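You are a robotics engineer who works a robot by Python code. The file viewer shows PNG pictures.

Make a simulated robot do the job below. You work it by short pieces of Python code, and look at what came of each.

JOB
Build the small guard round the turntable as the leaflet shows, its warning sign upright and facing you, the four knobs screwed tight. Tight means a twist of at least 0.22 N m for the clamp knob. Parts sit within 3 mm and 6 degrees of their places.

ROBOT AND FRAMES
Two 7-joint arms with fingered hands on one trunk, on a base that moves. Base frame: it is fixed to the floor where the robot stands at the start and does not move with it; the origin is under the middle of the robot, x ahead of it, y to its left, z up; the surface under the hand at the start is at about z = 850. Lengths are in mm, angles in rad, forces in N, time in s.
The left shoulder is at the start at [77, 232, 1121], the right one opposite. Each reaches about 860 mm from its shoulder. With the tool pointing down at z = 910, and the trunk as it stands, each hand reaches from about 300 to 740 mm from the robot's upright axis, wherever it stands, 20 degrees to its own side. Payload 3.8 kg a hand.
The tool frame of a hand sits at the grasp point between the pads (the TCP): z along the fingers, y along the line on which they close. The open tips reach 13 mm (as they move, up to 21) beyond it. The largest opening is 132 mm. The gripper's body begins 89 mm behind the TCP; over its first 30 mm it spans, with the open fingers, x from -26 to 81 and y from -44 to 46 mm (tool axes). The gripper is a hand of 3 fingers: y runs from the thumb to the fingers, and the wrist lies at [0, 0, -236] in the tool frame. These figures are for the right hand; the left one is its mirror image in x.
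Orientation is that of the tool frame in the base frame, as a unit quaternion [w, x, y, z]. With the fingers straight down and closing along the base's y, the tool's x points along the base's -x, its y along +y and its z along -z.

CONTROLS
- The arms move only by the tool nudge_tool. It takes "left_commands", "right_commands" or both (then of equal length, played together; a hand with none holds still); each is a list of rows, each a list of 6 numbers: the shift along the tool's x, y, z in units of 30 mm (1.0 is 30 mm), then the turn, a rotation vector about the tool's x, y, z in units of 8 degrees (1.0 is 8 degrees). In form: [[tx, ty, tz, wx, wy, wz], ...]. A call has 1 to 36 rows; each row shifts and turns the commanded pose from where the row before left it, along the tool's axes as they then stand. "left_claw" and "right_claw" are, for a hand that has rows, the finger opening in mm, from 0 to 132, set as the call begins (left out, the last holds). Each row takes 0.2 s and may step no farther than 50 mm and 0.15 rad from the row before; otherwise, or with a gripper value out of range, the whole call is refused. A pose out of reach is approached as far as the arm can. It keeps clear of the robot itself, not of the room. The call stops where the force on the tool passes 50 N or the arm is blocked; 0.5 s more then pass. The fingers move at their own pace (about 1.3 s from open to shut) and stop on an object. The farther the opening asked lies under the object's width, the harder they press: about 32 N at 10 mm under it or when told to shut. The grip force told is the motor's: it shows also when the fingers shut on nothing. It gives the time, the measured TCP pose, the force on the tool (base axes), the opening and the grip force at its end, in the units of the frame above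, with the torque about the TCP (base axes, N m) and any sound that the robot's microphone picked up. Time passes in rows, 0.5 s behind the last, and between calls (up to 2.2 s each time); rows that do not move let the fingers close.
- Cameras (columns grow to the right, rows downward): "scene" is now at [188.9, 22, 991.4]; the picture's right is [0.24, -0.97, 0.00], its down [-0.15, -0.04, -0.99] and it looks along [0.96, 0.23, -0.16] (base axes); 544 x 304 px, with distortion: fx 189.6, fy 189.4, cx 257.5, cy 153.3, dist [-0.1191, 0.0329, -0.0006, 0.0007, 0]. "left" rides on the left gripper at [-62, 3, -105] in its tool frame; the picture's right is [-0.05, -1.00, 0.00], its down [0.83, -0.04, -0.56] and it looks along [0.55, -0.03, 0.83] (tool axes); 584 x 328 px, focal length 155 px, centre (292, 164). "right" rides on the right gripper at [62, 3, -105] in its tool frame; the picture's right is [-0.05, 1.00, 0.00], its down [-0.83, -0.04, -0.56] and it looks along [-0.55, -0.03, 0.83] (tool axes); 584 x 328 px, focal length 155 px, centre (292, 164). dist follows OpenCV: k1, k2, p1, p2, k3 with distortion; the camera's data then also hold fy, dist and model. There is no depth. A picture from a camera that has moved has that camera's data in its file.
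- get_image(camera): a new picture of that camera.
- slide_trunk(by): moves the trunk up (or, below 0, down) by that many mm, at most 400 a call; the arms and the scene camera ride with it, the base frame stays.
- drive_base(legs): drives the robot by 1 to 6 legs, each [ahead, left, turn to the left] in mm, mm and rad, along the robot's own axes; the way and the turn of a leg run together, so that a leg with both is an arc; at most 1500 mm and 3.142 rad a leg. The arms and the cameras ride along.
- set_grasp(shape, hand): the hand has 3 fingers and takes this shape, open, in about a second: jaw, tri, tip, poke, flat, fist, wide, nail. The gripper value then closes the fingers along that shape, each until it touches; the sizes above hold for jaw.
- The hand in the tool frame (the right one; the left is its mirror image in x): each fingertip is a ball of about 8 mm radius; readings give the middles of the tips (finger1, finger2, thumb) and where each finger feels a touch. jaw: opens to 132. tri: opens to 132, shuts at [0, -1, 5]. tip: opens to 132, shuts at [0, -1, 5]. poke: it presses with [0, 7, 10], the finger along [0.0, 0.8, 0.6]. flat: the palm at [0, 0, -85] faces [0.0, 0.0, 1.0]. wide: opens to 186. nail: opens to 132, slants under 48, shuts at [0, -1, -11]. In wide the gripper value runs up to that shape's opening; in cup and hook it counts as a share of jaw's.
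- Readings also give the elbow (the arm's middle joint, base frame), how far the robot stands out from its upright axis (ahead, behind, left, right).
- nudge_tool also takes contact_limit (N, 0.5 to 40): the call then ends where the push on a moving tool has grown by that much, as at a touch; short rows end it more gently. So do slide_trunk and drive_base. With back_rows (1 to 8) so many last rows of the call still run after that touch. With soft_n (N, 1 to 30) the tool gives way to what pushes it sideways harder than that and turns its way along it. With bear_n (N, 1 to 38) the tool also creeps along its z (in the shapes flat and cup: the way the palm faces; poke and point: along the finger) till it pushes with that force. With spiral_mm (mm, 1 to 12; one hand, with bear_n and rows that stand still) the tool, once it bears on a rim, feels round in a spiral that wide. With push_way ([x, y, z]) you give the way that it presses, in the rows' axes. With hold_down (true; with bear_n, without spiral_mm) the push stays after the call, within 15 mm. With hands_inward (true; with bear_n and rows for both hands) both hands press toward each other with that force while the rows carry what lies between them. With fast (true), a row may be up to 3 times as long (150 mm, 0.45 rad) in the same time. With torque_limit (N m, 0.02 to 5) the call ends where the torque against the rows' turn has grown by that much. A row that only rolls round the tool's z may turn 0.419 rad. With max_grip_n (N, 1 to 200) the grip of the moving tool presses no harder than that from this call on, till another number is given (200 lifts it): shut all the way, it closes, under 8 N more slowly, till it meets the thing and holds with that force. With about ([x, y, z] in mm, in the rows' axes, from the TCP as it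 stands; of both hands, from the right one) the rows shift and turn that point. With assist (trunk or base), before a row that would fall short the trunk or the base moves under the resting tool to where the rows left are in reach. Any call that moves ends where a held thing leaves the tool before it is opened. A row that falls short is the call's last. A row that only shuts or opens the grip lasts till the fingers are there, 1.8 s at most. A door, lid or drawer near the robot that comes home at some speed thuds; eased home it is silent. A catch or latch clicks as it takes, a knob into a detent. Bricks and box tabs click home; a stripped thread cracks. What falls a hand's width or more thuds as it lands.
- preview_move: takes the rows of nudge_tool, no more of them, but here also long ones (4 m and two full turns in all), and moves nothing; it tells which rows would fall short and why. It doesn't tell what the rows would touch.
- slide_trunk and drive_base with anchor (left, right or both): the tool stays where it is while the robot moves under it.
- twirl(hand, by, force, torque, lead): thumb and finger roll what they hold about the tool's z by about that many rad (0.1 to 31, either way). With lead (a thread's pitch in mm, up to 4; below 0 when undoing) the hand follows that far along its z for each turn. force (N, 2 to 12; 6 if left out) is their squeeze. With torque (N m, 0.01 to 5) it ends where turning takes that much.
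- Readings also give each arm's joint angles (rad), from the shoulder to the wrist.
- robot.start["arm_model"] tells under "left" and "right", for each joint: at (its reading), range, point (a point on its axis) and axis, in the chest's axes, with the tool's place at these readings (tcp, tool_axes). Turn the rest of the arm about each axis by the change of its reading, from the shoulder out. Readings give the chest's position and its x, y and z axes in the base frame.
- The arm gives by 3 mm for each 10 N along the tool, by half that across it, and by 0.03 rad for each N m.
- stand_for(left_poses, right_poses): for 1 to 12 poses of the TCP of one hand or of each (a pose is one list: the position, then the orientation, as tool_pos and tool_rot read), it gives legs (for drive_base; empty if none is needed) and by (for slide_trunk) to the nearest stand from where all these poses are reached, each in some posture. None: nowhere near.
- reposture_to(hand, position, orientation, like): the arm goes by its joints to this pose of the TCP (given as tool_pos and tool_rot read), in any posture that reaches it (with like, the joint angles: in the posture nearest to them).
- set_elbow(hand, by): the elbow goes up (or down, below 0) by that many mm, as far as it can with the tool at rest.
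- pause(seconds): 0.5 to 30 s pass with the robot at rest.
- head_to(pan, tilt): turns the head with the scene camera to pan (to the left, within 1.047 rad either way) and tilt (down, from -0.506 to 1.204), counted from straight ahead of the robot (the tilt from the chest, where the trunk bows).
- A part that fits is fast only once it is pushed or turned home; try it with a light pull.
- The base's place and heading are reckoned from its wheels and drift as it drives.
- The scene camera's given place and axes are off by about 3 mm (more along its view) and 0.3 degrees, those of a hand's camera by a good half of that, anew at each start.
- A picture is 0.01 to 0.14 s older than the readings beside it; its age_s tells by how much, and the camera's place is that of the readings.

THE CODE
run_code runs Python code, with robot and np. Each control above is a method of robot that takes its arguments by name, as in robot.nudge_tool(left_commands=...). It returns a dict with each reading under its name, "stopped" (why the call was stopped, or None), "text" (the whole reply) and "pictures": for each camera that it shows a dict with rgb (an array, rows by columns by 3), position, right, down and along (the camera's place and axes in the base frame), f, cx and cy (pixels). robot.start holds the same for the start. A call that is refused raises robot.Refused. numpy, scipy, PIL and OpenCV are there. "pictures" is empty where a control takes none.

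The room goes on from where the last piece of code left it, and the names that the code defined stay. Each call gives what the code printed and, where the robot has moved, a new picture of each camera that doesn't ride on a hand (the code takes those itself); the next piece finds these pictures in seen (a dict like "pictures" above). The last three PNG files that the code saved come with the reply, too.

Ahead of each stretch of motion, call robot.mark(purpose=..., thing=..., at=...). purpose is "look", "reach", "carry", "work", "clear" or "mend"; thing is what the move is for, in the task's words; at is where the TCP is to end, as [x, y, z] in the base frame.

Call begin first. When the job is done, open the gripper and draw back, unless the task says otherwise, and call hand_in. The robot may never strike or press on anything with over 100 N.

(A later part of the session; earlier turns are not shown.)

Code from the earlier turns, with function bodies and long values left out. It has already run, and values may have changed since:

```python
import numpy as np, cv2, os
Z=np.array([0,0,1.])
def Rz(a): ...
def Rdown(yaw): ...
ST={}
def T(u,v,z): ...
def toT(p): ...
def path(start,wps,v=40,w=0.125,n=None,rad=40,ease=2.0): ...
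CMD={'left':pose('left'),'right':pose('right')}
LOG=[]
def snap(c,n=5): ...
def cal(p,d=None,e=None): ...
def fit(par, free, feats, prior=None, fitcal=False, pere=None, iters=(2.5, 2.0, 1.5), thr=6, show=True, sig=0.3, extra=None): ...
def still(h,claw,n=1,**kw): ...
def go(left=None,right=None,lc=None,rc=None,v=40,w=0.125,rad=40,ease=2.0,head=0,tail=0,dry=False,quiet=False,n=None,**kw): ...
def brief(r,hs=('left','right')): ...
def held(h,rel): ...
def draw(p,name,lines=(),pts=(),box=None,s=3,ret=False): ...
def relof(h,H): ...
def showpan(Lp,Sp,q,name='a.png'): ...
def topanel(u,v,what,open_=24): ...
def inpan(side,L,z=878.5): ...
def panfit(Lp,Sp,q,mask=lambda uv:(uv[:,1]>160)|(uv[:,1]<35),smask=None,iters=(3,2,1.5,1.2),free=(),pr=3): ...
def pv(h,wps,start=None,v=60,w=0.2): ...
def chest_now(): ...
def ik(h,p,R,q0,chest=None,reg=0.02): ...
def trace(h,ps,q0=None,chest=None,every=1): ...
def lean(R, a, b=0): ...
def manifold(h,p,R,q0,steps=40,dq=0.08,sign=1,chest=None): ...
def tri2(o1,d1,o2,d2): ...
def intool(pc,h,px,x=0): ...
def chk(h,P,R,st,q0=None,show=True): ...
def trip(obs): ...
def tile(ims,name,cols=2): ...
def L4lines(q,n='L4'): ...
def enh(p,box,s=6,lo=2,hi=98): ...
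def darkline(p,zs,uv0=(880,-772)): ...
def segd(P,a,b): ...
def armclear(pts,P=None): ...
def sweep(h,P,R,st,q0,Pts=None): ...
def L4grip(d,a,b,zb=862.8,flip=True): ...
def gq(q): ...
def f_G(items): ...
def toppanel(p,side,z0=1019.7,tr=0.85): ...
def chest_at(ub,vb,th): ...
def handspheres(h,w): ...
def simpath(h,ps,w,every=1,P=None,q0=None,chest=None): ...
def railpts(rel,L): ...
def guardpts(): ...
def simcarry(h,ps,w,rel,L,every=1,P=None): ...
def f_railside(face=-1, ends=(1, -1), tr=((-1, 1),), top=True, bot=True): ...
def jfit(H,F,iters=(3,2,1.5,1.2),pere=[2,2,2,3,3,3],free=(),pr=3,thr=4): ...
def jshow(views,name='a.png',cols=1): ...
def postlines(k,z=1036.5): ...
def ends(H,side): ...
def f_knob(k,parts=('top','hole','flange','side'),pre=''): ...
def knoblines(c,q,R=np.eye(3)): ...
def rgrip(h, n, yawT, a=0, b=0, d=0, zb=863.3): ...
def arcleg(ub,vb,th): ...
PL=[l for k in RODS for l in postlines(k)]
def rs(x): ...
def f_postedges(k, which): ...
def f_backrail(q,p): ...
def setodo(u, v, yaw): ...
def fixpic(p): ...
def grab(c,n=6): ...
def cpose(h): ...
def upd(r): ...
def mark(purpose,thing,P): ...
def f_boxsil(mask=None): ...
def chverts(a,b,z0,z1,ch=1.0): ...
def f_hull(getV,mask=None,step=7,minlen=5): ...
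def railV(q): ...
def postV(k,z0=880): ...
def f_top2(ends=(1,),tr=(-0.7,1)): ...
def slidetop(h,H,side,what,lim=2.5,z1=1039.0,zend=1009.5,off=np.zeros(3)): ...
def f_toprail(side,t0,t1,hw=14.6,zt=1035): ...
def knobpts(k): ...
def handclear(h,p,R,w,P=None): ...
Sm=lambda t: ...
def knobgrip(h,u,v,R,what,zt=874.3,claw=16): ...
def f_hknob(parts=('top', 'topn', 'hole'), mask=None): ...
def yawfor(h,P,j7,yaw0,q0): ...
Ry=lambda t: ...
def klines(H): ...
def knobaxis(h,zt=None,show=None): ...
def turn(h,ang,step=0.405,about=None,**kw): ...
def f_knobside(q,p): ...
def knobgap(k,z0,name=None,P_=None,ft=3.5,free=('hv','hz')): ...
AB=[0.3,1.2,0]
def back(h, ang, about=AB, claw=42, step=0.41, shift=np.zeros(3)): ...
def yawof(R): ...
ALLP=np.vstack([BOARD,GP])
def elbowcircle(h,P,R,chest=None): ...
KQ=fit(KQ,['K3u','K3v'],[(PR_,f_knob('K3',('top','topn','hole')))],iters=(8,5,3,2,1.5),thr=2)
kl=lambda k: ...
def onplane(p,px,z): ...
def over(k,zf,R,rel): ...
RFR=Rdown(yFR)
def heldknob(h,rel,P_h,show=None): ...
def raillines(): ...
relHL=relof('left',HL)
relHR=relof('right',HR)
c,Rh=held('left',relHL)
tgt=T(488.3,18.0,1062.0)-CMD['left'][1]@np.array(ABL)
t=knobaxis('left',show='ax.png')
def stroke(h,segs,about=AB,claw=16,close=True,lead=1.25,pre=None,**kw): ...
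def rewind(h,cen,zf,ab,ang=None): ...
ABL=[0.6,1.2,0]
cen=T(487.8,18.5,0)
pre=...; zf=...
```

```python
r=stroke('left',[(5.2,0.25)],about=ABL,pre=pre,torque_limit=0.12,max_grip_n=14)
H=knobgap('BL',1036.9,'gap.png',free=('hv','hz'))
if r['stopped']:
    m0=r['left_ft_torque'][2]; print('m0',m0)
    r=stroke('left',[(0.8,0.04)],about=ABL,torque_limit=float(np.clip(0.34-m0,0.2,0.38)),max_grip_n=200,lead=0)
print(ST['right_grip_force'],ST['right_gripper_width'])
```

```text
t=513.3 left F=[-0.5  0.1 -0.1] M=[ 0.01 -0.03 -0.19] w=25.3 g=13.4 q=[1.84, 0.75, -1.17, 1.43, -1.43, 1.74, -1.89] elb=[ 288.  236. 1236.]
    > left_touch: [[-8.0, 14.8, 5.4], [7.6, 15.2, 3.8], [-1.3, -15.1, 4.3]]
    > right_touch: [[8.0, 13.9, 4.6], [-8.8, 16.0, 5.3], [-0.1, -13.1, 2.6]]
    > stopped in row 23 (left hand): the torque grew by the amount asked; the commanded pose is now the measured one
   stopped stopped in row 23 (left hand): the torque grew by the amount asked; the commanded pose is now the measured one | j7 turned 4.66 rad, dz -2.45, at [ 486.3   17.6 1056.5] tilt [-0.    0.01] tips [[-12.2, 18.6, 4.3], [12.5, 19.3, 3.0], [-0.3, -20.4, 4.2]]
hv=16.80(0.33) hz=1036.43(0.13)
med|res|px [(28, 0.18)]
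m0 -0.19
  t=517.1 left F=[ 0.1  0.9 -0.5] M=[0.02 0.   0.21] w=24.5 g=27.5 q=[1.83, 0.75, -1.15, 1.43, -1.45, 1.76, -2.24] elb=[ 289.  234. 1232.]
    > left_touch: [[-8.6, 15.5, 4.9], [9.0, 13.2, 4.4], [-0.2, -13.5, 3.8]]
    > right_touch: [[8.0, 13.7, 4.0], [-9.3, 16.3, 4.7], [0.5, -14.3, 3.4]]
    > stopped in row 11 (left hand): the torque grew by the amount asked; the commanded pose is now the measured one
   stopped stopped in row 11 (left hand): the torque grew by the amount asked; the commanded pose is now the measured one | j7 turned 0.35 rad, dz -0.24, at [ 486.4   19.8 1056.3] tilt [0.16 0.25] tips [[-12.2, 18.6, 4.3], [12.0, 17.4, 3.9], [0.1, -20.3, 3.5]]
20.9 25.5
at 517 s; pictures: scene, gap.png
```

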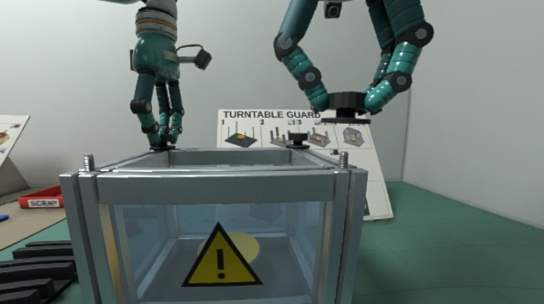

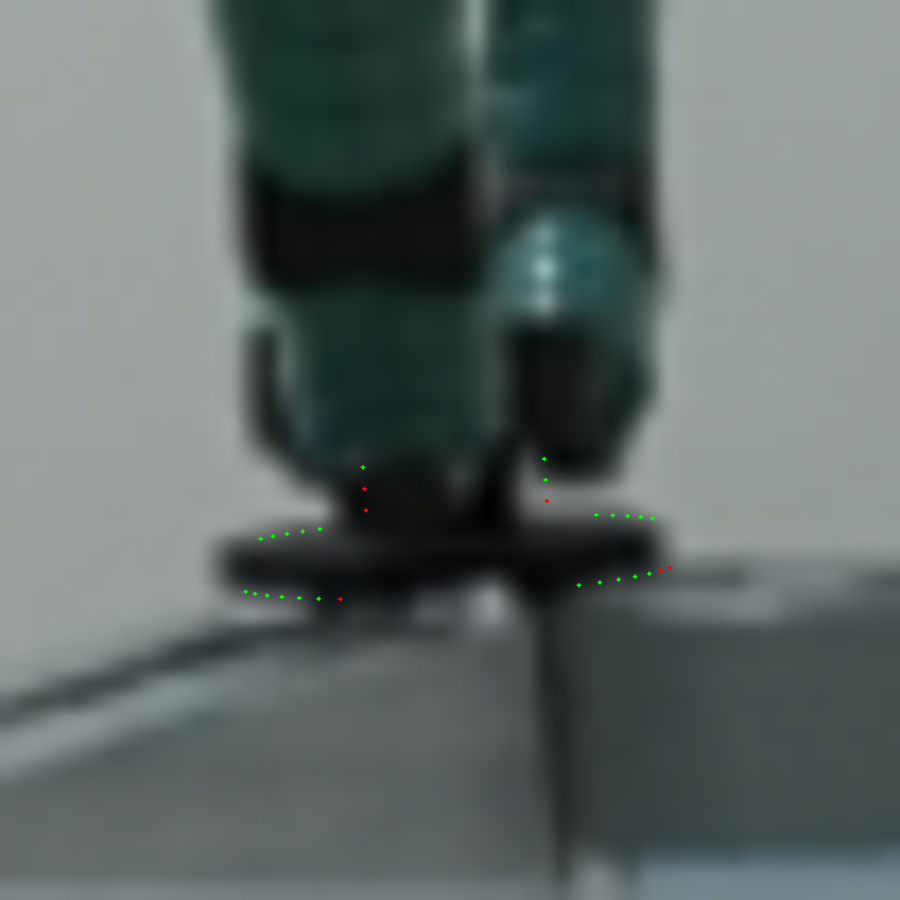

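```python
r=stroke('left',[(0.45,0.025)],about=ABL,close=False,torque_limit=0.13,lead=0)
```

```text
t=518.1 left F=[-0.5 -1.2  0.4] M=[0.02 0.   0.26] w=24.5 g=27.4 q=[1.83, 0.75, -1.15, 1.43, -1.45, 1.76, -2.27] elb=[ 289.  234. 1232.]
    > left_touch: [[-9.5, 15.5, 4.8], [9.4, 12.4, 4.1], [0.2, -13.5, 3.2]]
    > right_touch: [[7.5, 14.2, 3.3], [-9.0, 15.9, 4.6], [0.2, -13.8, 2.8]]
    > stopped in row 4 (left hand): the torque grew by the amount asked; the commanded pose is now the measured one
   stopped stopped in row 4 (left hand): the torque grew by the amount asked; the commanded pose is now the measured one | j7 turned 0.03 rad, dz 1.40, at [ 486.4   18.9 1057.7] tilt [0.26 0.24] tips [[-12.2, 18.6, 4.3], [12.0, 17.4, 3.9], [0.1, -20.3, 3.5]]
at 518 s; pictures: scene
```

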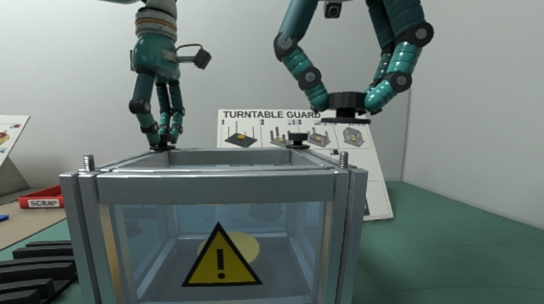

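```python
r=stroke('left',[(0.05,0.025)],about=ABL,close=False,torque_limit=0.25,lead=0)
```

```text
t=518.8 left F=[-0.3  1.3  0. ] M=[ 0.03 -0.02  0.39] w=24.2 g=26.7 q=[1.82, 0.75, -1.15, 1.44, -1.45, 1.76, -2.31] elb=[ 290.  237. 1233.]
    > left_touch: [[-8.8, 15.1, 5.2], [7.8, 13.3, 3.7], [0.1, -13.6, 2.8]]
    > right_touch: [[7.4, 14.0, 3.9], [-9.3, 16.3, 4.7], [0.0, -13.3, 3.4]]
   stopped None | j7 turned 0.04 rad, dz -0.34, at [ 486.4   19.7 1057.3] tilt [0.34 0.28] tips [[-12.2, 18.6, 4.3], [12.0, 17.4, 3.9], [0.1, -20.3, 3.5]]
at 519 s; pictures: scene
```

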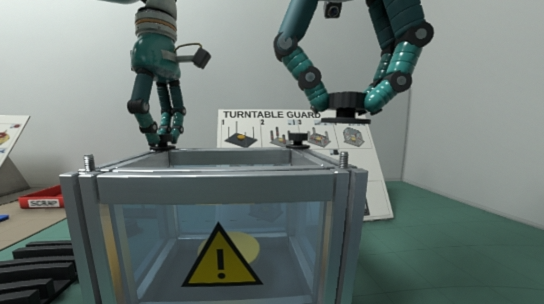

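```python
pl,Rl=CMD['left']; y0=yawof(Rl); print(y0)
Rk1=Rdown(50); Pk1=T(KQ['K1u']-1,KQ['K1v']+2,872.0)
WL=[(pl+Z*42,Rdown(y0+12),20),(T(530,105,1095),Rdown(y0+70),45),(T(547,140,1000),Rdown(y0+110),30),(Pk1+Z*42,Rk1)]
pr,Rr=cpose('right'); Rr=RFR; print(toT(pr).round(1))
tR=T(342.3,-203.8,1058)-Rr@relHR[0]
WR=[(tR,Rr)]
n=len(path(CMD['left'],WL,v=33,w=0.14)); print(n)
simpath('left',path(CMD['left'],WL,v=33,w=0.14),46,P=ALLP)
CMD['right']=(pr,Rr)
go(left=WL,right=WR,v=33,w=0.14,dry=True)
```

```text
-75.39609106860287
[ 342.2 -200.9 1097.2]
19
0 [ 486.   20. 1064.] err 0 j4 1.43 {'obs': 17, 'back': 340, 'right': 713, 'table': 200} arm 160 elb [ 290.  237. 1239.]
1 [ 487.   20. 1084.] err 0 j4 1.40 {'obs': 34, 'back': 340, 'right': 714, 'table': 220} arm 180 elb [ 290.  234. 1249.]
2 [ 491.   28. 1097.] err 0 j4 1.36 {'obs': 43, 'back': 334, 'right': 724, 'table': 233} arm 194 elb [ 288.  234. 1257.]
3 [ 495.   36. 1098.] err 0 j4 1.34 {'obs': 42, 'back': 330, 'right': 734, 'table': 234} arm 196 elb [ 286.  236. 1258.]
4 [ 501.   47. 1098.] err 0 j4 1.32 {'obs': 41, 'back': 325, 'right': 749, 'table': 233} arm 197 elb [ 285.  240. 1258.]
5 [ 506.   59. 1097.] err 0 j4 1.29 {'obs': 41, 'back': 321, 'right': 765, 'table': 233} arm 198 elb [ 283.  243. 1258.]
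6 [ 512.   70. 1097.] err 0 j4 1.27 {'obs': 44, 'back': 310, 'right': 782, 'table': 232} arm 200 elb [ 282.  246. 1258.]
7 [ 517.   80. 1094.] err 0 j4 1.24 {'obs': 48, 'back': 299, 'right': 799, 'table': 230} arm 201 elb [ 281.  248. 1258.]
8 [ 522.   90. 1091.] err 0 j4 1.22 {'obs': 50, 'back': 289, 'right': 813, 'table': 226} arm 201 elb [ 280.  250. 1256.]
9 [ 527.   99. 1085.] err 0 j4 1.20 {'obs': 50, 'back': 280, 'right': 818, 'table': 221} arm 200 elb [ 279.  253. 1254.]
10 [ 532.  109. 1074.] err 0 j4 1.19 {'obs': 51, 'back': 272, 'right': 826, 'table': 210} arm 195 elb [ 279.  256. 1249.]
11 [ 536.  118. 1060.] err 0 j4 1.18 {'obs': 47, 'back': 265, 'right': 832, 'table': 195} arm 186 elb [ 278.  260. 1242.]
12 [ 540.  125. 1041.] err 0 j4 1.18 {'obs': 48, 'back': 261, 'right': 838, 'table': 177} arm 175 elb [ 278.  263. 1234.]
13 [ 543.  131. 1023.] err 0 j4 1.17 {'obs': 55, 'back': 259, 'right': 845, 'table': 159} arm 164 elb [ 278.  266. 1225.]
14 [ 545.  136. 1005.] err 0 j4 1.17 {'obs': 60, 'back': 258, 'right': 850, 'table': 141} arm 152 elb [ 278.  268. 1217.]
15 [547. 139. 977.] err 0 j4 1.17 {'obs': 67, 'back': 259, 'right': 854, 'table': 113} arm 133 elb [ 278.  270. 1203.]
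16 [547. 137. 946.] err 0 j4 1.18 {'obs': 71, 'back': 261, 'right': 855, 'table': 81} arm 110 elb [ 279.  270. 1188.]
17 [546. 136. 922.] err 0 j4 1.18 {'obs': 72, 'back': 264, 'right': 855, 'table': 57} arm 95 elb [ 280.  269. 1176.]
18 [546. 135. 914.] err 0 j4 1.18 {'obs': 71, 'back': 265, 'right': 855, 'table': 50} arm 91 elb [ 280.  269. 1172.]
19 rows: every row is in reach
at 519 s; pictures: scene
```

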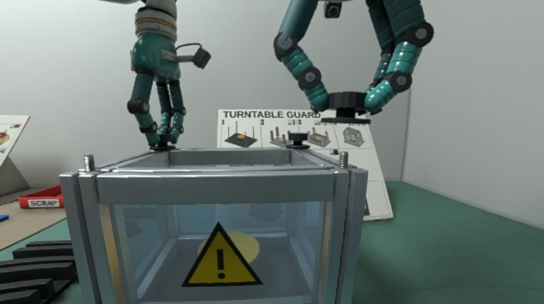

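```python
mark("reach","clamp knob",Pk1)
r=go(left=WL,right=WR,v=33,w=0.14,lc=46,head=1)
PL_=snap('left'); PR_=snap('right'); P_=snap('scene')
KQ=fit(KQ,['K1u','K1v'],[(PL_,f_knob('K1',('top','topn','hole')))],iters=(6,4,3,2,1.5),thr=2)
HR=heldknob('right',relHR[0],PR_); relHR=relof('right',HR); print(relHR[0].round(2))
draw(cal(PL_),'l.png',kl('K1'),s=1.5)
draw(cal(PR_),'r.png',PL+raillines()+klines(HR),box=(220,50,360,190),s=7)
draw(cal(P_),'sc.png',PL+klines(HR),box=(310,105,380,180),s=12)
```

```text
left at [547.9 134.6 913.1]  (goal-at [-1.5  0.4  0.9], rot [ 0.05 -0.19  0.68])
 right at [ 342.1 -202.4 1079.6]  (goal-at [ 2.2 -0.3  0.7], rot [-0.22  0.04  0.06])
  t=524.1 left F=[0.9 1.  0.4] M=[0.05 0.02 0.  ] w=47.0 g=0.1 q=[1.66, 0.79, -1.38, 1.16, -1.5, 1.46, -0.52] elb=[ 281.  265. 1180.] right F=[-0.4 -0.4  0.1] M=[-0.   -0.01 -0.02] w=25.1 g=20.7 q=[1.77, 1.06, -0.97, 2.17, 1.94, -1.76, -2.78] elb=[ 354. -493. 1251.]
    > right_touch: [[7.9, 13.9, 4.0], [-9.3, 15.2, 5.5], [-0.4, -13.3, 3.1]]
K1u=545.61(0.09) K1v=135.29(0.10)
med|res|px [(33, 0.1)]
hu=340.44(0.23) hv=-203.61(0.23) hz=1057.78(0.36) htu=1.48(0.52) htv=0.73(0.63)
med|res|px [(42, 0.14)]
[-1.38  1.64 21.84]
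at 524 s; pictures: scene, l.png, r.png, sc.png
```

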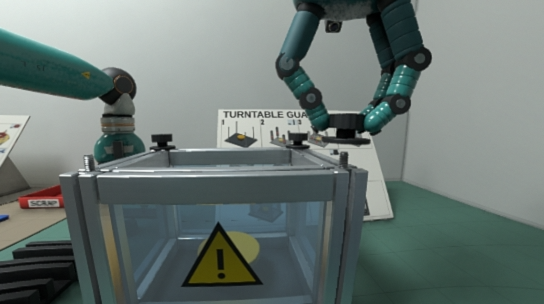

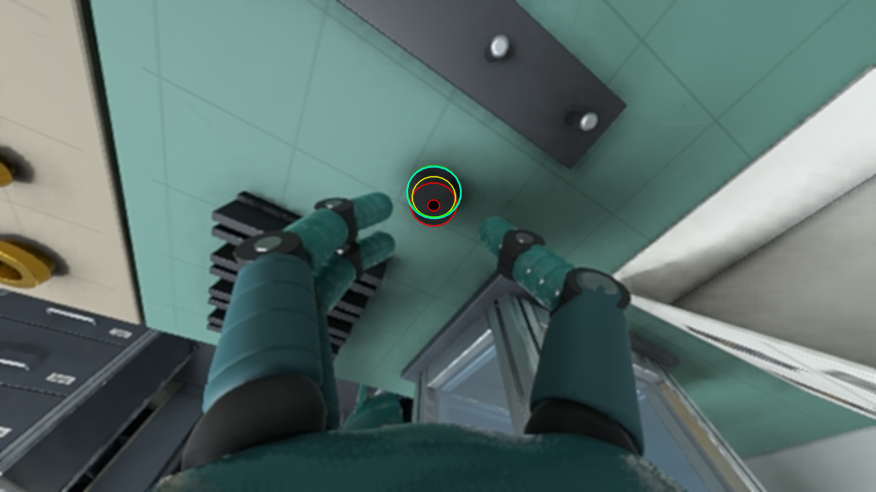

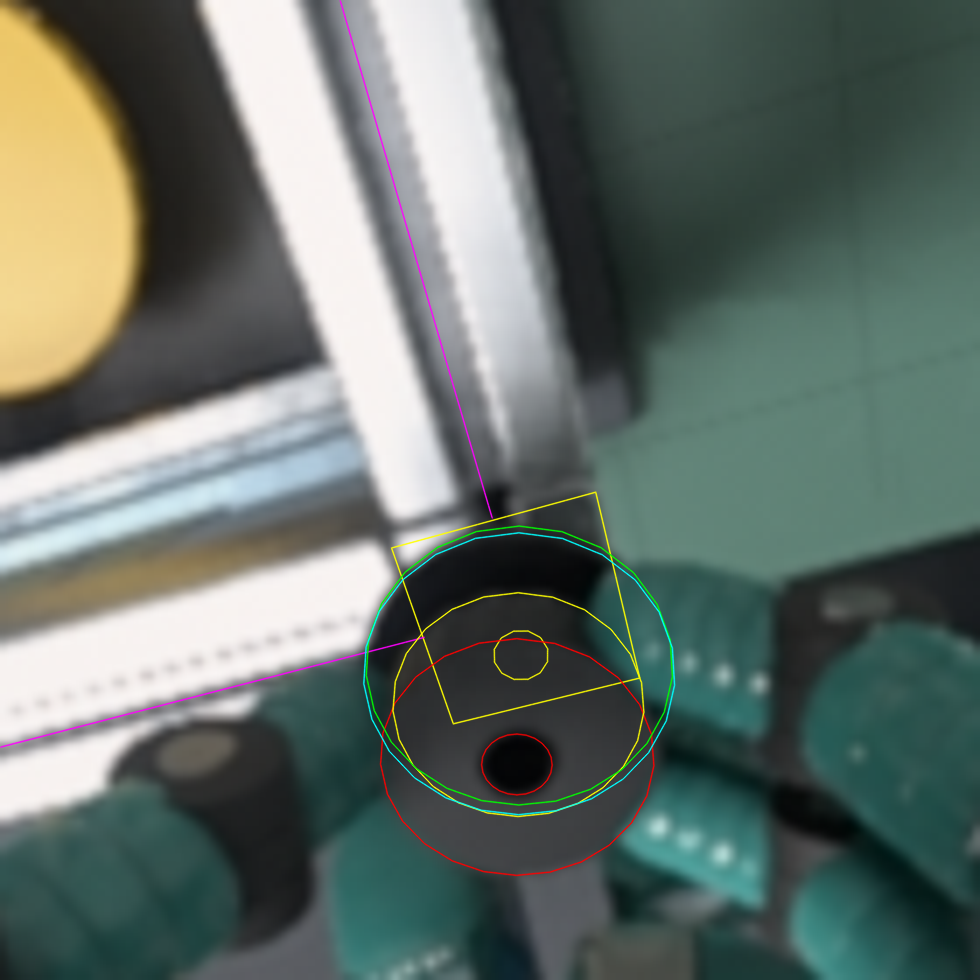

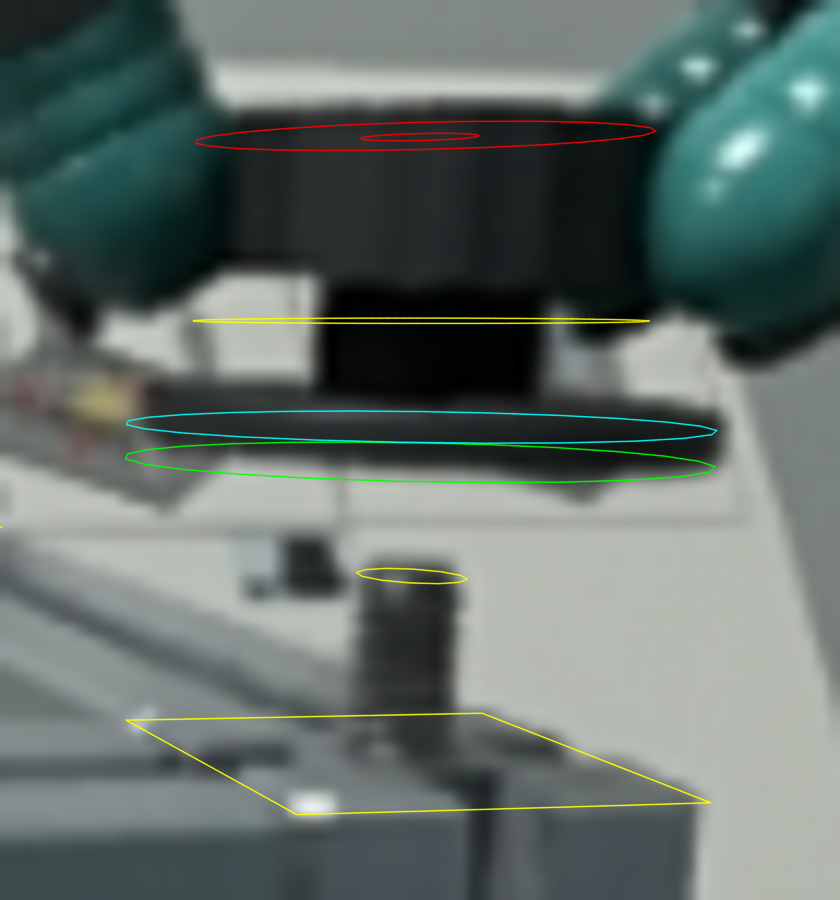

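```python
pr,Rr=CMD['right']; d=T(1.3,0.4,0)
mark("carry","clamp knob",pr+d-Z*16)
r=go(right=[(pr+d-Z*3.5,Rr,1.5),(pr+d-Z*19,Rr)],v=3.0,ease=1.0,contact_limit=4)
print(r['stopped']); c,Rh=held('right',relHR); print(toT(c).round(1))
H=knobgap('FR',c[2]+0.8,'gap.png',free=('hu','hv','hz'))
```

```text
right at [ 344.3 -203.8 1063.1]  (goal-at [-0.8  1.8 -2.5], rot [-0.1   0.03 -0.07])
  t=526.4 right F=[-3.4  0.8  0.3] M=[0.   0.   0.01] w=25.0 g=27.6 q=[1.74, 1.06, -0.98, 2.19, 1.89, -1.74, -2.78] elb=[ 354. -496. 1238.]
    > right_touch: [[8.5, 12.9, 3.4], [-8.8, 15.0, 3.4], [0.3, -13.6, 2.9]]
    > stopped in row 8 (right hand): the force on the tool changed by as much as was asked; the commanded pose now lies on the row's line, as far along as the tool got
stopped in row 8 (right hand): the force on the tool changed by as much as was asked; the commanded pose now lies on the row's line, as far along as the tool got
[ 342.6 -205.  1041.3]
hu=337.41(1.10) hv=-202.16(0.61) hz=1042.78(0.23)
med|res|px [(30, 0.11)]
at 526 s; pictures: scene, gap.png
```

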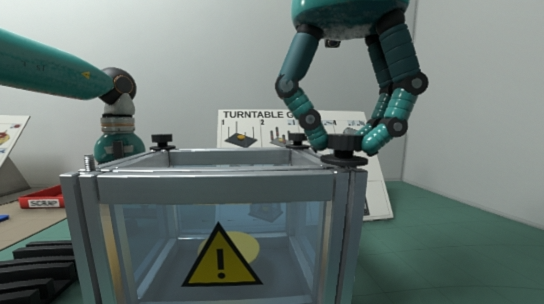

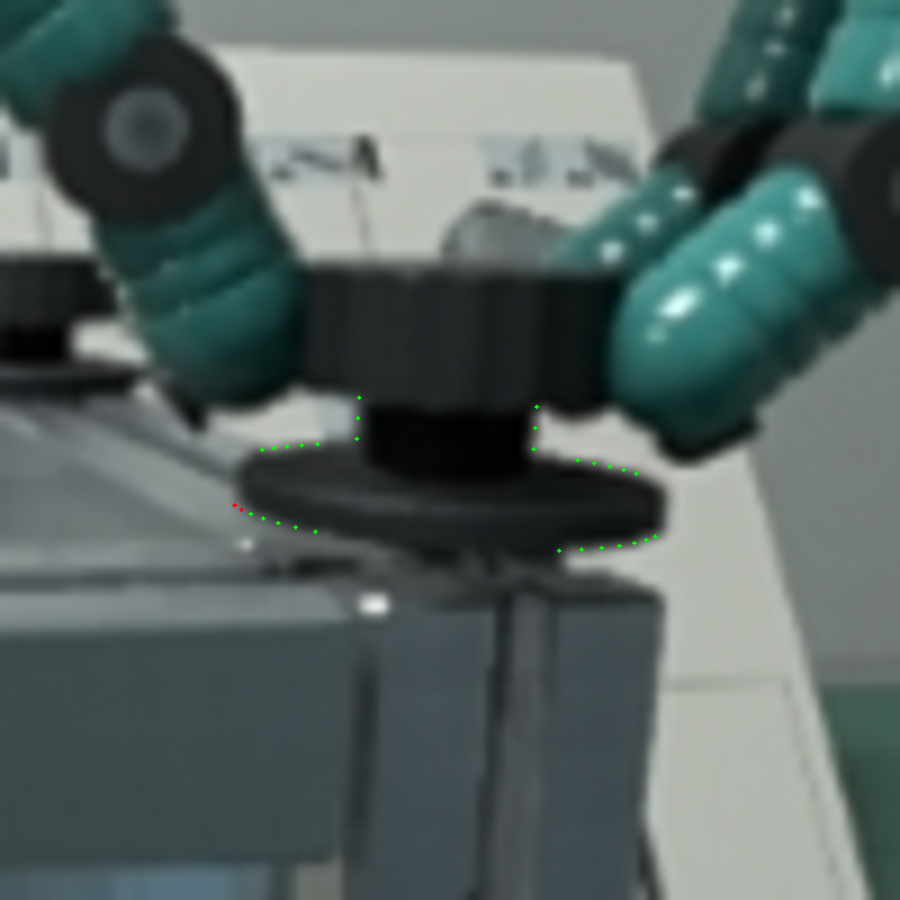

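```python
rr=robot.preview_move(right_commands=[[0,0,0,0,0,float(0.4/np.radians(8))]]*14); ok='every row is in reach' in rr['text']; print(rr['text'][:300])
if ok:
    mark("work","clamp knob",CMD['right'][0]-Z*1.5)
    pre=CMD['right'][1].T@T(-0.9,0.5,0)
    r=stroke('right',[(5.6,0.4)],about=[-0.8,1.5,0],pre=pre,lead=0,bear_n=3,torque_limit=0.15)
    H=knobgap('FR',1041.3,'gap.png',free=('hv','hz'))
```

```text
every row is in reach
right fingertips at the last pose, as now bent (base frame): [[417.0, -74.0, 1058.0], [402.0, -93.0, 1058.0], [381.0, -57.0, 1059.0]]
  t=530.9 right F=[-1.1  0.5  2.5] M=[-0.04  0.01  0.04] w=25.0 g=29.2 q=[2.1, 1.16, -1.44, 2.21, 2.0, -1.44, 2.72] elb=[ 327. -501. 1320.]
    > right_touch: [[9.0, 13.1, 3.6], [-9.0, 15.6, 3.9], [-0.5, -14.6, 3.6]]
   stopped None | j7 turned 5.50 rad, dz -2.00, at [ 340.8 -202.9 1061.1] tilt [ 0.02 -0.05] tips [[12.0, 17.1, 3.9], [-12.9, 18.9, 3.7], [0.2, -20.3, 2.5]]
hv=-203.53(0.14) hz=1041.14(0.07)
med|res|px [(26, 0.11)]
at 531 s; pictures: scene, gap.png
```

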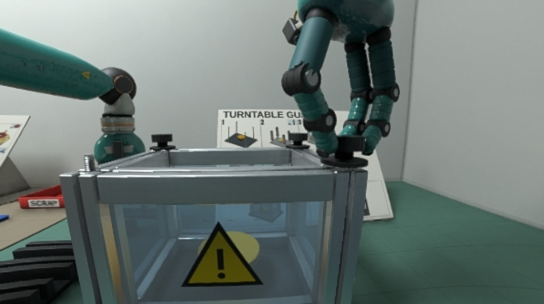

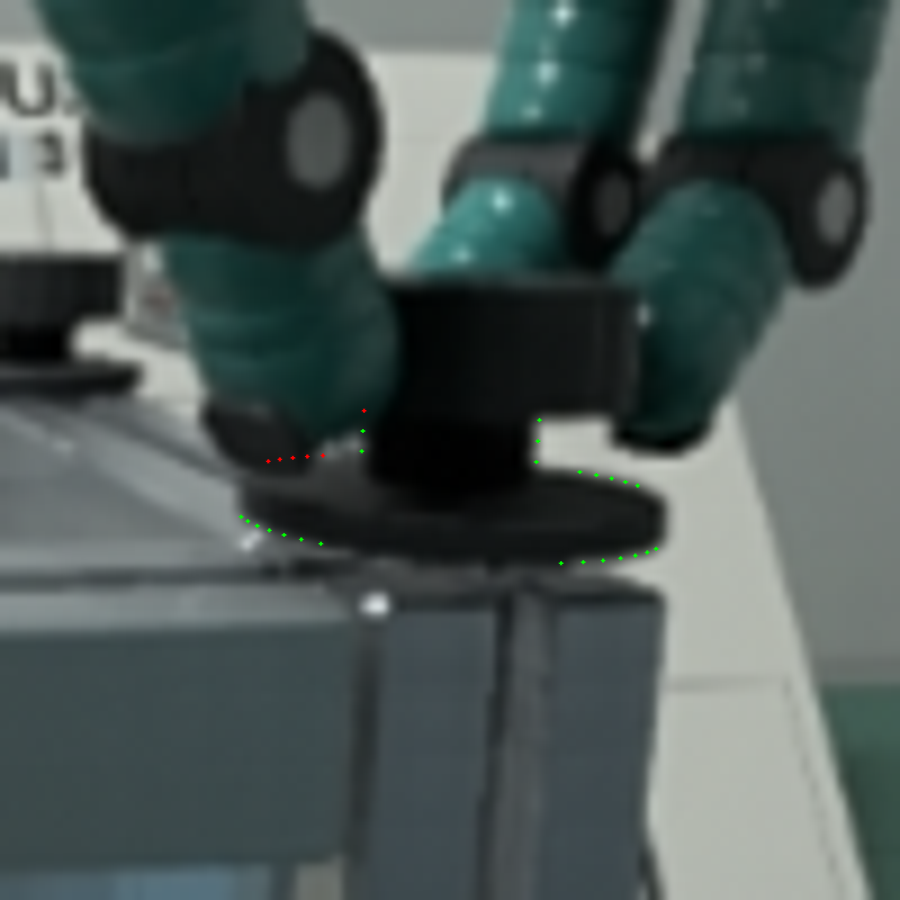

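```python
ABR=[-0.4,1.2,0]; zf=1041.14; cen=T(341.3,-203.8,0)
pre=rewind('right',cen,zf-1.2,ABR)
for i in range(3):
    kw=dict(bear_n=2,lead=0) if i==0 else dict(max_grip_n=14)
    r=stroke('right',[(5.62,0.405)],about=ABR,pre=pre,torque_limit=0.15,**kw)
    H=knobgap('FR',zf-1.1,'gap%d.png'%i if i==2 else None,free=('hv','hz')); 
    if r['stopped'] or abs(H['hz']-(zf-1.1))>0.7: print('break'); break
    zf=H['hz']
    pre=rewind('right',cen,zf-1.2,ABR)
```

```text
t=535.1 right F=[ 0.3  0.3 -0.6] M=[-0.02 -0.02  0.01] w=43.5 g=0.1 q=[1.68, 1.03, -0.92, 2.19, 1.87, -1.79, -2.72] elb=[ 361. -491. 1226.]
   at [ 343.7 -202.2 1059.7]
   knob top in tool [-0.57  2.11 -3.58] world [ 342.7 -204.1 1039.8]
  t=540.4 right F=[0.5 0.1 0.6] M=[-0.04  0.01  0.04] w=25.2 g=29.7 q=[2.04, 1.15, -1.38, 2.21, 1.97, -1.48, 2.81] elb=[ 332. -501. 1310.]
    > right_touch: [[8.3, 14.3, 4.0], [-10.1, 15.9, 5.5], [-0.6, -14.4, 3.7]]
   stopped None | j7 turned 5.53 rad, dz -1.97, at [ 342.1 -201.4 1057.8] tilt [-0.03  0.14] tips [[11.6, 18.2, 4.1], [-12.0, 20.3, 5.3], [-0.2, -18.4, 3.3]]
hv=-203.44(0.15) hz=1040.23(0.08)
med|res|px [(28, 0.29)]
  t=544.7 right F=[-0.5  0.5 -0.1] M=[-0.01  0.03 -0.03] w=41.6 g=0.1 q=[1.67, 1.03, -0.92, 2.19, 1.87, -1.79, -2.73] elb=[ 362. -492. 1224.]
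   at [ 342.5 -204.6 1061. ]
   knob top in tool [ 0.13  0.92 -2.8 ] world [ 342.5 -205.5 1040.3]
  t=548.6 right F=[0.7 3.  0.9] M=[-0.02 -0.02  0.03] w=24.8 g=14.0 q=[2.17, 1.17, -1.54, 2.22, 2.01, -1.39, 2.75] elb=[ 319. -500. 1335.]
    > right_touch: [[8.3, 12.5, 5.1], [-7.4, 14.0, 4.8], [0.2, -14.4, 3.1]]
   stopped None | j7 turned 5.47 rad, dz -0.66, at [ 341.3 -203.7 1060.4] tilt [0.19 0.09] tips [[12.3, 17.8, 4.9], [-12.2, 19.2, 4.8], [0.2, -20.8, 3.0]]
hv=-203.55(0.16) hz=1039.15(0.08)
med|res|px [(24, 0.14)]
  t=552.8 right F=[-0.   0.2  0.1] M=[-0.01  0.03  0.  ] w=41.5 g=0.1 q=[1.69, 1.03, -0.94, 2.2, 1.87, -1.78, -2.68] elb=[ 363. -492. 1228.]
   at [ 340.8 -202.  1057.6]
   knob top in tool [ 0.76  1.63 -4.47] world [ 341.1 -203.8 1038.6]
  t=557.0 right F=[-3.   0.5 -0.6] M=[-0.04  0.01  0.05] w=24.0 g=13.5 q=[2.17, 1.16, -1.54, 2.22, 2.01, -1.38, 2.8] elb=[ 321. -496. 1338.]
    > right_touch: [[7.9, 14.6, 4.9], [-8.6, 15.1, 5.0], [0.6, -14.2, 4.1]]
   stopped None | j7 turned 5.48 rad, dz -1.48, at [ 341.8 -203.3 1056.2] tilt [-0.    0.11] tips [[11.7, 19.5, 5.1], [-11.8, 20.5, 5.4], [-0.1, -19.8, 4.0]]
hv=-203.26(0.15) hz=1038.05(0.09)
med|res|px [(25, 0.21)]
  t=561.3 right F=[ 0.   0.1 -0.2] M=[ 0.03  0.02 -0.04] w=41.8 g=0.1 q=[1.68, 1.03, -0.93, 2.2, 1.87, -1.78, -2.69] elb=[ 364. -492. 1224.]
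   at [ 341.6 -202.  1058.6]
   knob top in tool [ 0.48  2.14 -3.02] world [ 341.4 -204.2 1038.1]
at 561 s; pictures: scene, gap2.png
```

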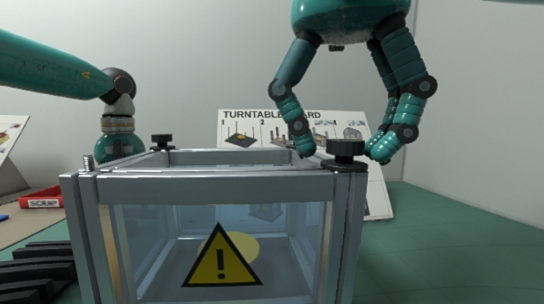

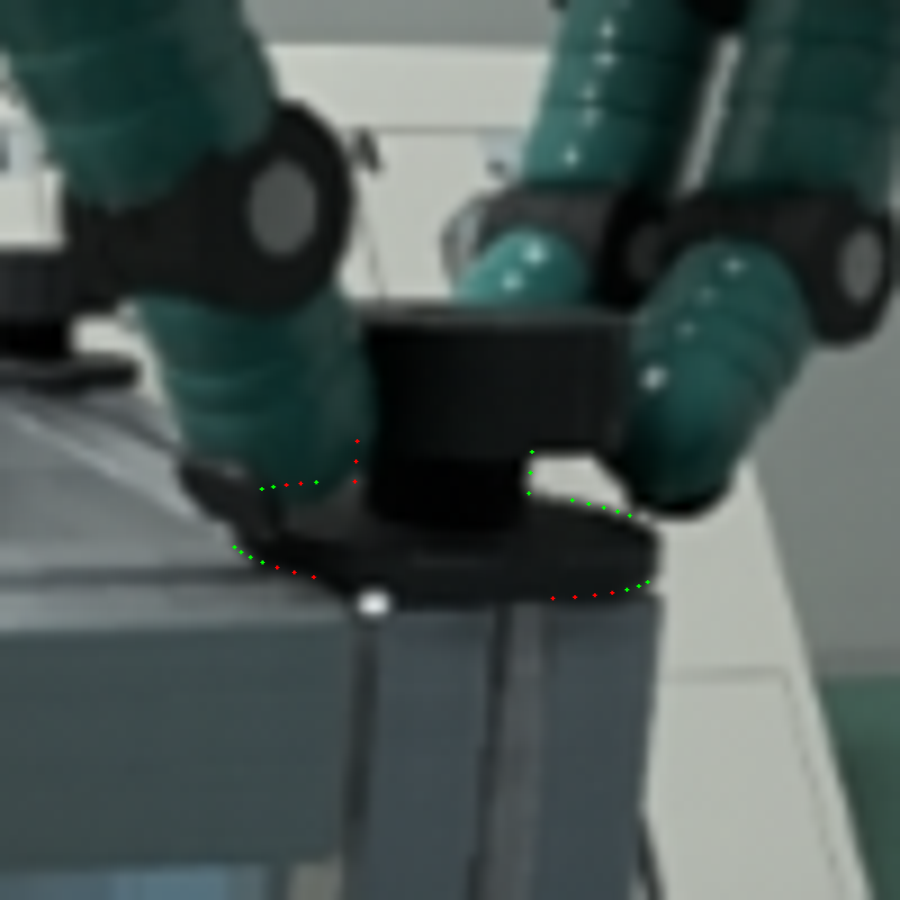

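```python
r=stroke('right',[(3.0,0.3),(2.3,0.12)],about=ABR,pre=pre,torque_limit=0.12,max_grip_n=14)
H=knobgap('FR',1037.1,'gap.png',free=('hv','hz'))
if r['stopped']:
    m0=r['right_ft_torque'][2]; print('m0',m0)
    r=stroke('right',[(0.8,0.04)],about=ABR,torque_limit=float(np.clip(0.34-m0,0.2,0.55)),max_grip_n=200,lead=0)
```

```text
t=565.9 right F=[-0.2 -0.7  0.6] M=[-0.04  0.03  0.08] w=25.3 g=14.2 q=[1.95, 1.14, -1.27, 2.22, 1.95, -1.54, 0.73] elb=[ 339. -504. 1292.]
    > right_touch: [[8.5, 14.4, 5.1], [-7.3, 15.4, 4.8], [-1.3, -14.5, 3.9]]
    > stopped in row 17 (right hand): the torque grew by the amount asked; the commanded pose is now the measured one
   stopped stopped in row 17 (right hand): the torque grew by the amount asked; the commanded pose is now the measured one | j7 turned 3.42 rad, dz -1.67, at [ 340.4 -204.5 1056.9] tilt [-0.09 -0.02] tips [[12.5, 19.3, 4.5], [-12.0, 19.9, 5.0], [-0.2, -20.8, 3.0]]
hv=-203.67(0.14) hz=1037.11(0.08)
med|res|px [(29, 0.21)]
m0 0.08
  t=570.3 right F=[-0.3 -0.2  0.8] M=[-0.03 -0.07  0.23] w=25.6 g=29.7 q=[1.97, 1.15, -1.3, 2.22, 1.96, -1.52, 1.13] elb=[ 337. -506. 1297.]
    > right_touch: [[9.2, 12.8, 4.3], [-8.9, 15.7, 4.7], [0.2, -14.3, 3.3]]
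    > stopped in row 12 (right hand): the torque grew by the amount asked; the commanded pose is now the measured one
   stopped stopped in row 12 (right hand): the torque grew by the amount asked; the commanded pose is now the measured one | j7 turned 0.39 rad, dz -0.11, at [ 339.5 -203.7 1056.8] tilt [-0.09  0.24] tips [[11.6, 17.8, 4.7], [-11.2, 18.5, 4.8], [-0.5, -19.9, 2.6]]
at 570 s; pictures: scene, gap.png
```

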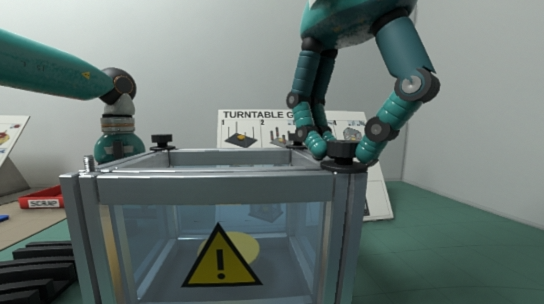

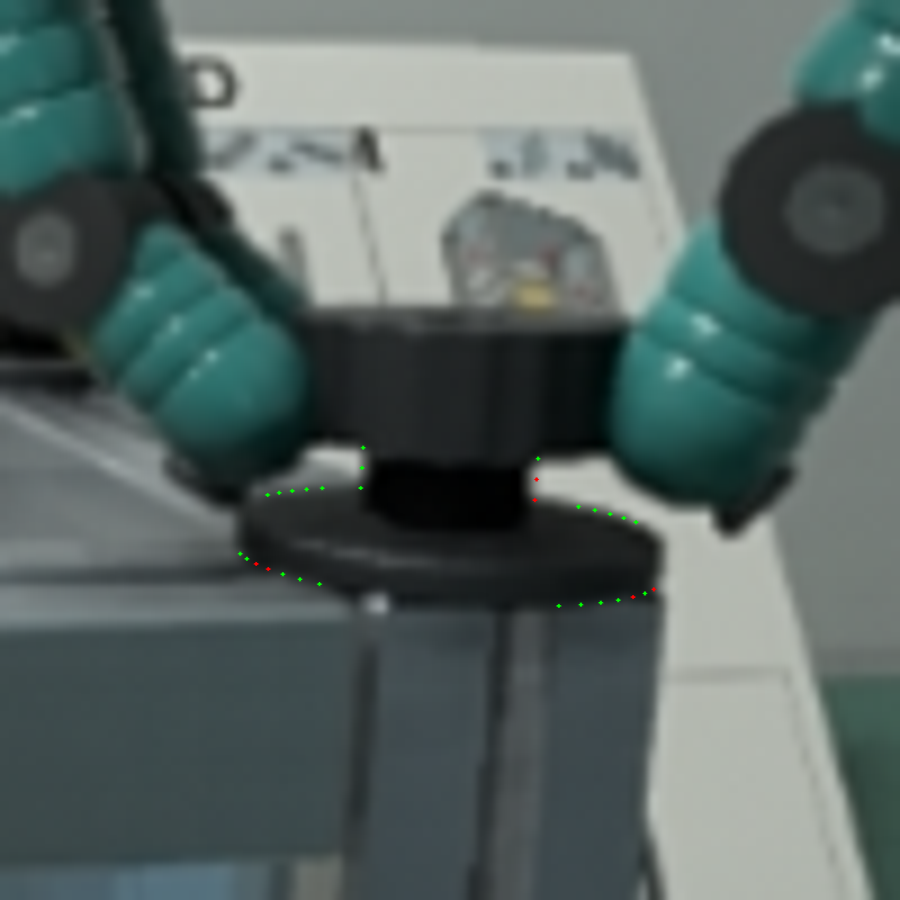

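```python
r=stroke('right',[(0.09,0.03)],about=ABR,close=False,torque_limit=0.25,lead=0)
```

```text
t=571.2 right F=[-3.1  1.9 -0.2] M=[ 0.03 -0.03  0.37] w=25.3 g=30.1 q=[1.98, 1.15, -1.31, 2.22, 1.96, -1.51, 1.22] elb=[ 336. -503. 1298.]
    > right_touch: [[9.7, 12.7, 3.9], [-9.1, 14.5, 4.8], [-0.1, -14.5, 2.9]]
   stopped None | j7 turned 0.09 rad, dz -0.91, at [ 338.8 -202.9 1055.9] tilt [0.17 0.16] tips [[11.6, 17.8, 4.7], [-11.9, 19.8, 5.3], [0.2, -18.6, 3.3]]
at 571 s; pictures: scene
```

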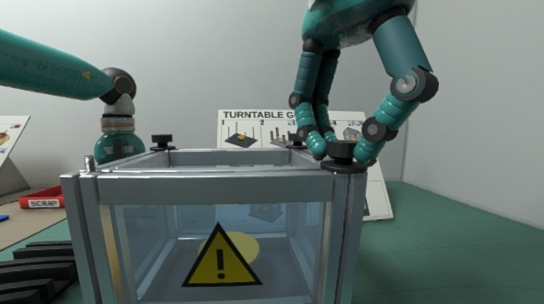

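```python
pr,Rr=CMD['right']; print(yawof(Rr))
WR=[(pr+Z*55,Rr,25),(T(340,-370,1120),Rz(25)@Rr)]
CMD['left']=(cpose('left')[0],Rk1)
Pk1=T(KQ['K1u'],KQ['K1v'],872.0)-Rk1[:,1]*1.0
WL=[(Pk1+Z*20,Rk1,5),(Pk1,Rk1)]
simpath('right',path(CMD['right'],WR,v=28),46,P=ALLP,every=2)
if go(left=WL,right=WR,v=28,dry=True):
    mark("reach","clamp knob",Pk1)
    r=go(left=WL,right=WR,v=28,rc=60,head=1)
    t=knobaxis('left',zt=874.0,show='l.png')
```

```text
-43.689660204479594
0 [ 339. -203. 1063.] err 0 j4 2.21 {'obs': 15, 'back': 488, 'right': 535, 'table': 198} arm 159 elb [ 334. -503. 1301.]
2 [ 339. -211. 1107.] err 0 j4 2.16 {'obs': 50, 'back': 487, 'right': 527, 'table': 243} arm 204 elb [ 322. -510. 1318.]
4 [ 339. -263. 1114.] err 0 j4 2.22 {'obs': 61, 'back': 489, 'right': 474, 'table': 250} arm 218 elb [ 292. -556. 1310.]
6 [ 340. -316. 1117.] err 0 j4 2.25 {'obs': 93, 'back': 492, 'right': 415, 'table': 253} arm 238 elb [ 251. -598. 1302.]
8 [ 340. -363. 1120.] err 0 j4 2.25 {'obs': 129, 'back': 495, 'right': 363, 'table': 255} arm 263 elb [ 211. -627. 1295.]
9 [ 340. -370. 1120.] err 0 j4 2.25 {'obs': 134, 'back': 495, 'right': 356, 'table': 256} arm 267 elb [ 205. -631. 1295.]
10 rows: every row is in reach
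 left at [546.5 132.2 871.8]  (goal-at [-0.4  2.2  0.2], rot [ 0.12 -0.15  0.77])
 right at [ 339.6 -370.8 1119.9]  (goal-at [0.4 0.8 0.1], rot [-0.22 -0.29  0.76])
  t=574.9 left F=[ 0.5 -0.5  0.7] M=[-0.03 -0.01 -0.01] w=47.0 g=0.2 q=[1.59, 0.76, -1.4, 1.13, -1.53, 1.4, -0.53] elb=[ 277.  258. 1160.] right F=[ 0.  -0.4 -0.3] M=[ 0.01  0.01 -0.04] w=59.5 g=0.1 q=[1.88, 1.72, -1.13, 2.25, 2.12, -1.73, 0.32] elb=[ 205. -635. 1295.]
   knob top in tool [ 0.38  1.48 -2.34] world [545.5 133.4 850.6]
at 575 s; pictures: scene, l.png
```

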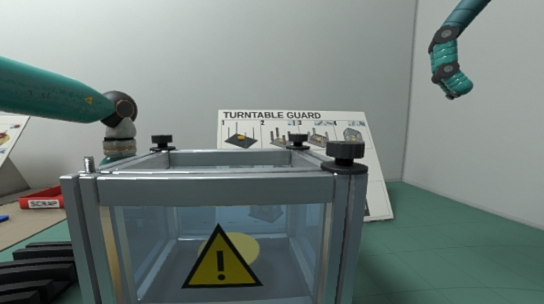

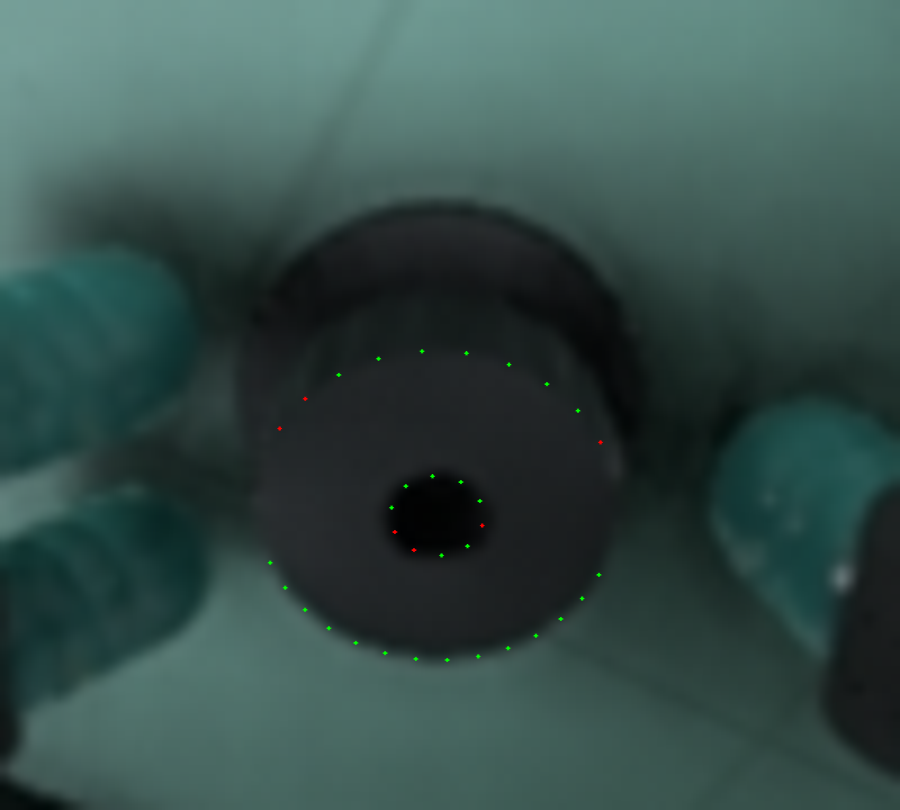

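```python
r=still('left',16,max_grip_n=200)
CMD['left']=(cpose('left')[0],cpose('left')[1])
t=knobaxis('left',zt=874.0)
relL=np.array([t[0],t[1],t[2]+23.5])
qL_=np.array(ST['left_joint angles'])
yFL,q=yawfor('left',over('FL',1042,Rk1,relL),2.72,50,qL_); print(yFL,q.round(2))
RFL=Rdown(yFL); pl=CMD['left'][0]
WL=[(pl+Z*55,Rdown(50+5),20),(T(490,150,1020),Rdown(50+(yFL-50)*0.35),50),(T(400,100,1110),Rdown(50+(yFL-50)*0.7),45),(over('FL',1072,RFL,relL)+Z*6,Rdown(50+(yFL-50)*0.95),10),(over('FL',1059,RFL,relL),RFL)]
ps=path(CMD['left'],WL,v=33,w=0.14); simpath('left',ps,27,P=ALLP)
go(left=WL,v=33,w=0.14,dry=True)
```

```text
t=576.0 left F=[-0.3 -0.3 -0.6] M=[-0.02  0.03  0.  ] w=26.2 g=31.6 q=[1.59, 0.76, -1.4, 1.13, -1.53, 1.4, -0.53] elb=[ 277.  258. 1160.]
    > left_mean force: [0.0, 0.06, -0.02]
    > left_touch: [[-8.9, 14.2, 3.8], [8.8, 15.2, 3.8], [1.1, -12.7, 3.2]]
    > right_mean force: [-0.06, 0.18, 0.34]
   tips [[-11.2, 18.7, 4.8], [12.1, 18.8, 3.8], [0.2, -19.5, 2.9]]
   knob top in tool [ 1.04  1.74 -2.81] world [544.8 133.1 851.4]
196.17482927197116 [ 2.19  1.05 -1.58  2.06 -1.12  1.38  2.72]
0 [546. 132. 880.] err 0 j4 1.14 {'obs': 69, 'back': 265, 'right': 857, 'table': 16} arm 77 elb [ 281.  262. 1164.]
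1 [546. 132. 904.] err 0 j4 1.16 {'obs': 70, 'back': 266, 'right': 858, 'table': 39} arm 84 elb [ 281.  264. 1176.]
2 [542. 133. 932.] err 0 j4 1.20 {'obs': 69, 'back': 274, 'right': 861, 'table': 67} arm 98 elb [ 277.  270. 1191.]
3 [535. 136. 946.] err 0 j4 1.24 {'obs': 70, 'back': 287, 'right': 868, 'table': 81} arm 106 elb [ 272.  277. 1200.]
4 [526. 139. 961.] err 0 j4 1.30 {'obs': 75, 'back': 304, 'right': 876, 'table': 97} arm 117 elb [ 266.  286. 1209.]
5 [516. 142. 977.] err 0 j4 1.35 {'obs': 82, 'back': 317, 'right': 882, 'table': 113} arm 129 elb [ 259.  294. 1218.]
6 [506. 144. 993.] err 0 j4 1.40 {'obs': 90, 'back': 324, 'right': 882, 'table': 128} arm 142 elb [ 252.  301. 1228.]
7 [ 495.  144. 1008.] err 0 j4 1.45 {'obs': 93, 'back': 332, 'right': 881, 'table': 144} arm 154 elb [ 245.  308. 1237.]
8 [ 484.  143. 1023.] err 0 j4 1.50 {'obs': 93, 'back': 343, 'right': 879, 'table': 159} arm 164 elb [ 239.  313. 1246.]
9 [ 472.  139. 1037.] err 0 j4 1.55 {'obs': 86, 'back': 354, 'right': 875, 'table': 172} arm 173 elb [ 233.  317. 1254.]
10 [ 459.  133. 1051.] err 0 j4 1.60 {'obs': 78, 'back': 367, 'right': 869, 'table': 186} arm 183 elb [ 227.  320. 1263.]
11 [ 446.  125. 1064.] err 0 j4 1.65 {'obs': 71, 'back': 382, 'right': 862, 'table': 200} arm 193 elb [ 222.  322. 1272.]
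12 [ 432.  118. 1078.] err 0 j4 1.70 {'obs': 68, 'back': 398, 'right': 856, 'table': 213} arm 204 elb [ 217.  323. 1282.]
13 [ 419.  110. 1090.] err 0 j4 1.74 {'obs': 67, 'back': 414, 'right': 846, 'table': 226} arm 214 elb [ 213.  323. 1290.]
14 [ 407.  100. 1098.] err 0 j4 1.78 {'obs': 65, 'back': 430, 'right': 833, 'table': 234} arm 219 elb [ 210.  322. 1298.]
15 [ 392.   87. 1104.] err 0 j4 1.83 {'obs': 63, 'back': 449, 'right': 816, 'table': 240} arm 217 elb [ 208.  320. 1305.]
16 [ 378.   71. 1106.] err 0 j4 1.88 {'obs': 58, 'back': 468, 'right': 797, 'table': 241} arm 212 elb [ 209.  316. 1312.]
17 [ 365.   54. 1104.] err 0 j4 1.93 {'obs': 46, 'back': 482, 'right': 778, 'table': 239} arm 204 elb [ 211.  310. 1317.]
18 [ 351.   36. 1101.] err 0 j4 1.98 {'obs': 38, 'back': 494, 'right': 760, 'table': 237} arm 199 elb [ 215.  302. 1323.]
19 [ 340.   22. 1099.] err 0 j4 2.01 {'obs': 38, 'back': 503, 'right': 745, 'table': 234} arm 195 elb [ 217.  295. 1329.]
20 [ 337.   18. 1085.] err 0 j4 2.04 {'obs': 28, 'back': 506, 'right': 742, 'table': 220} arm 181 elb [ 220.  293. 1327.]
21 [ 337.   18. 1080.] err 0 j4 2.05 {'obs': 24, 'back': 506, 'right': 742, 'table': 215} arm 176 elb [ 221.  293. 1325.]
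22 rows: every row is in reach
at 576 s; pictures: scene
```

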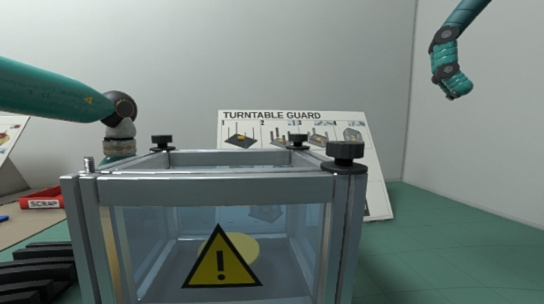

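```python
mark("carry","clamp knob",over('FL',1042,RFL,relL))
r=go(left=WL,v=33,w=0.14)
PL_=snap('left'); P_=snap('scene')
HL=heldknob('left',relL,PL_); relHL=relof('left',HL); print(relHL[0].round(2))
draw(cal(PL_),'l.png',PL+raillines()+klines(HL),box=(220,50,360,190),s=7)
draw(cal(P_),'sc.png',PL+klines(HL),box=(50,105,130,185),s=11)
```

```text
left at [ 337.1   18.6 1080.3]  (goal-at [ 0.  -0.5 -0.7], rot [-0.24  0.14  0.  ])
  t=580.9 left F=[-0.1 -0.4  0.2] M=[ 0.03 -0.03  0.01] w=26.2 g=32.4 q=[2.08, 1.06, -1.4, 2.05, -1.14, 1.51, 2.75] elb=[ 220.  294. 1323.]
    > left_touch: [[-9.9, 15.0, 3.5], [9.4, 14.5, 3.5], [0.0, -13.1, 3.5]]
hu=337.85(0.18) hv=17.15(0.15) hz=1059.65(0.29) htu=0.65(0.37) htv=-1.21(0.47)
med|res|px [(46, 0.14)]
[ 0.79  1.5  20.7 ]
at 581 s; pictures: scene, l.png, sc.png
```

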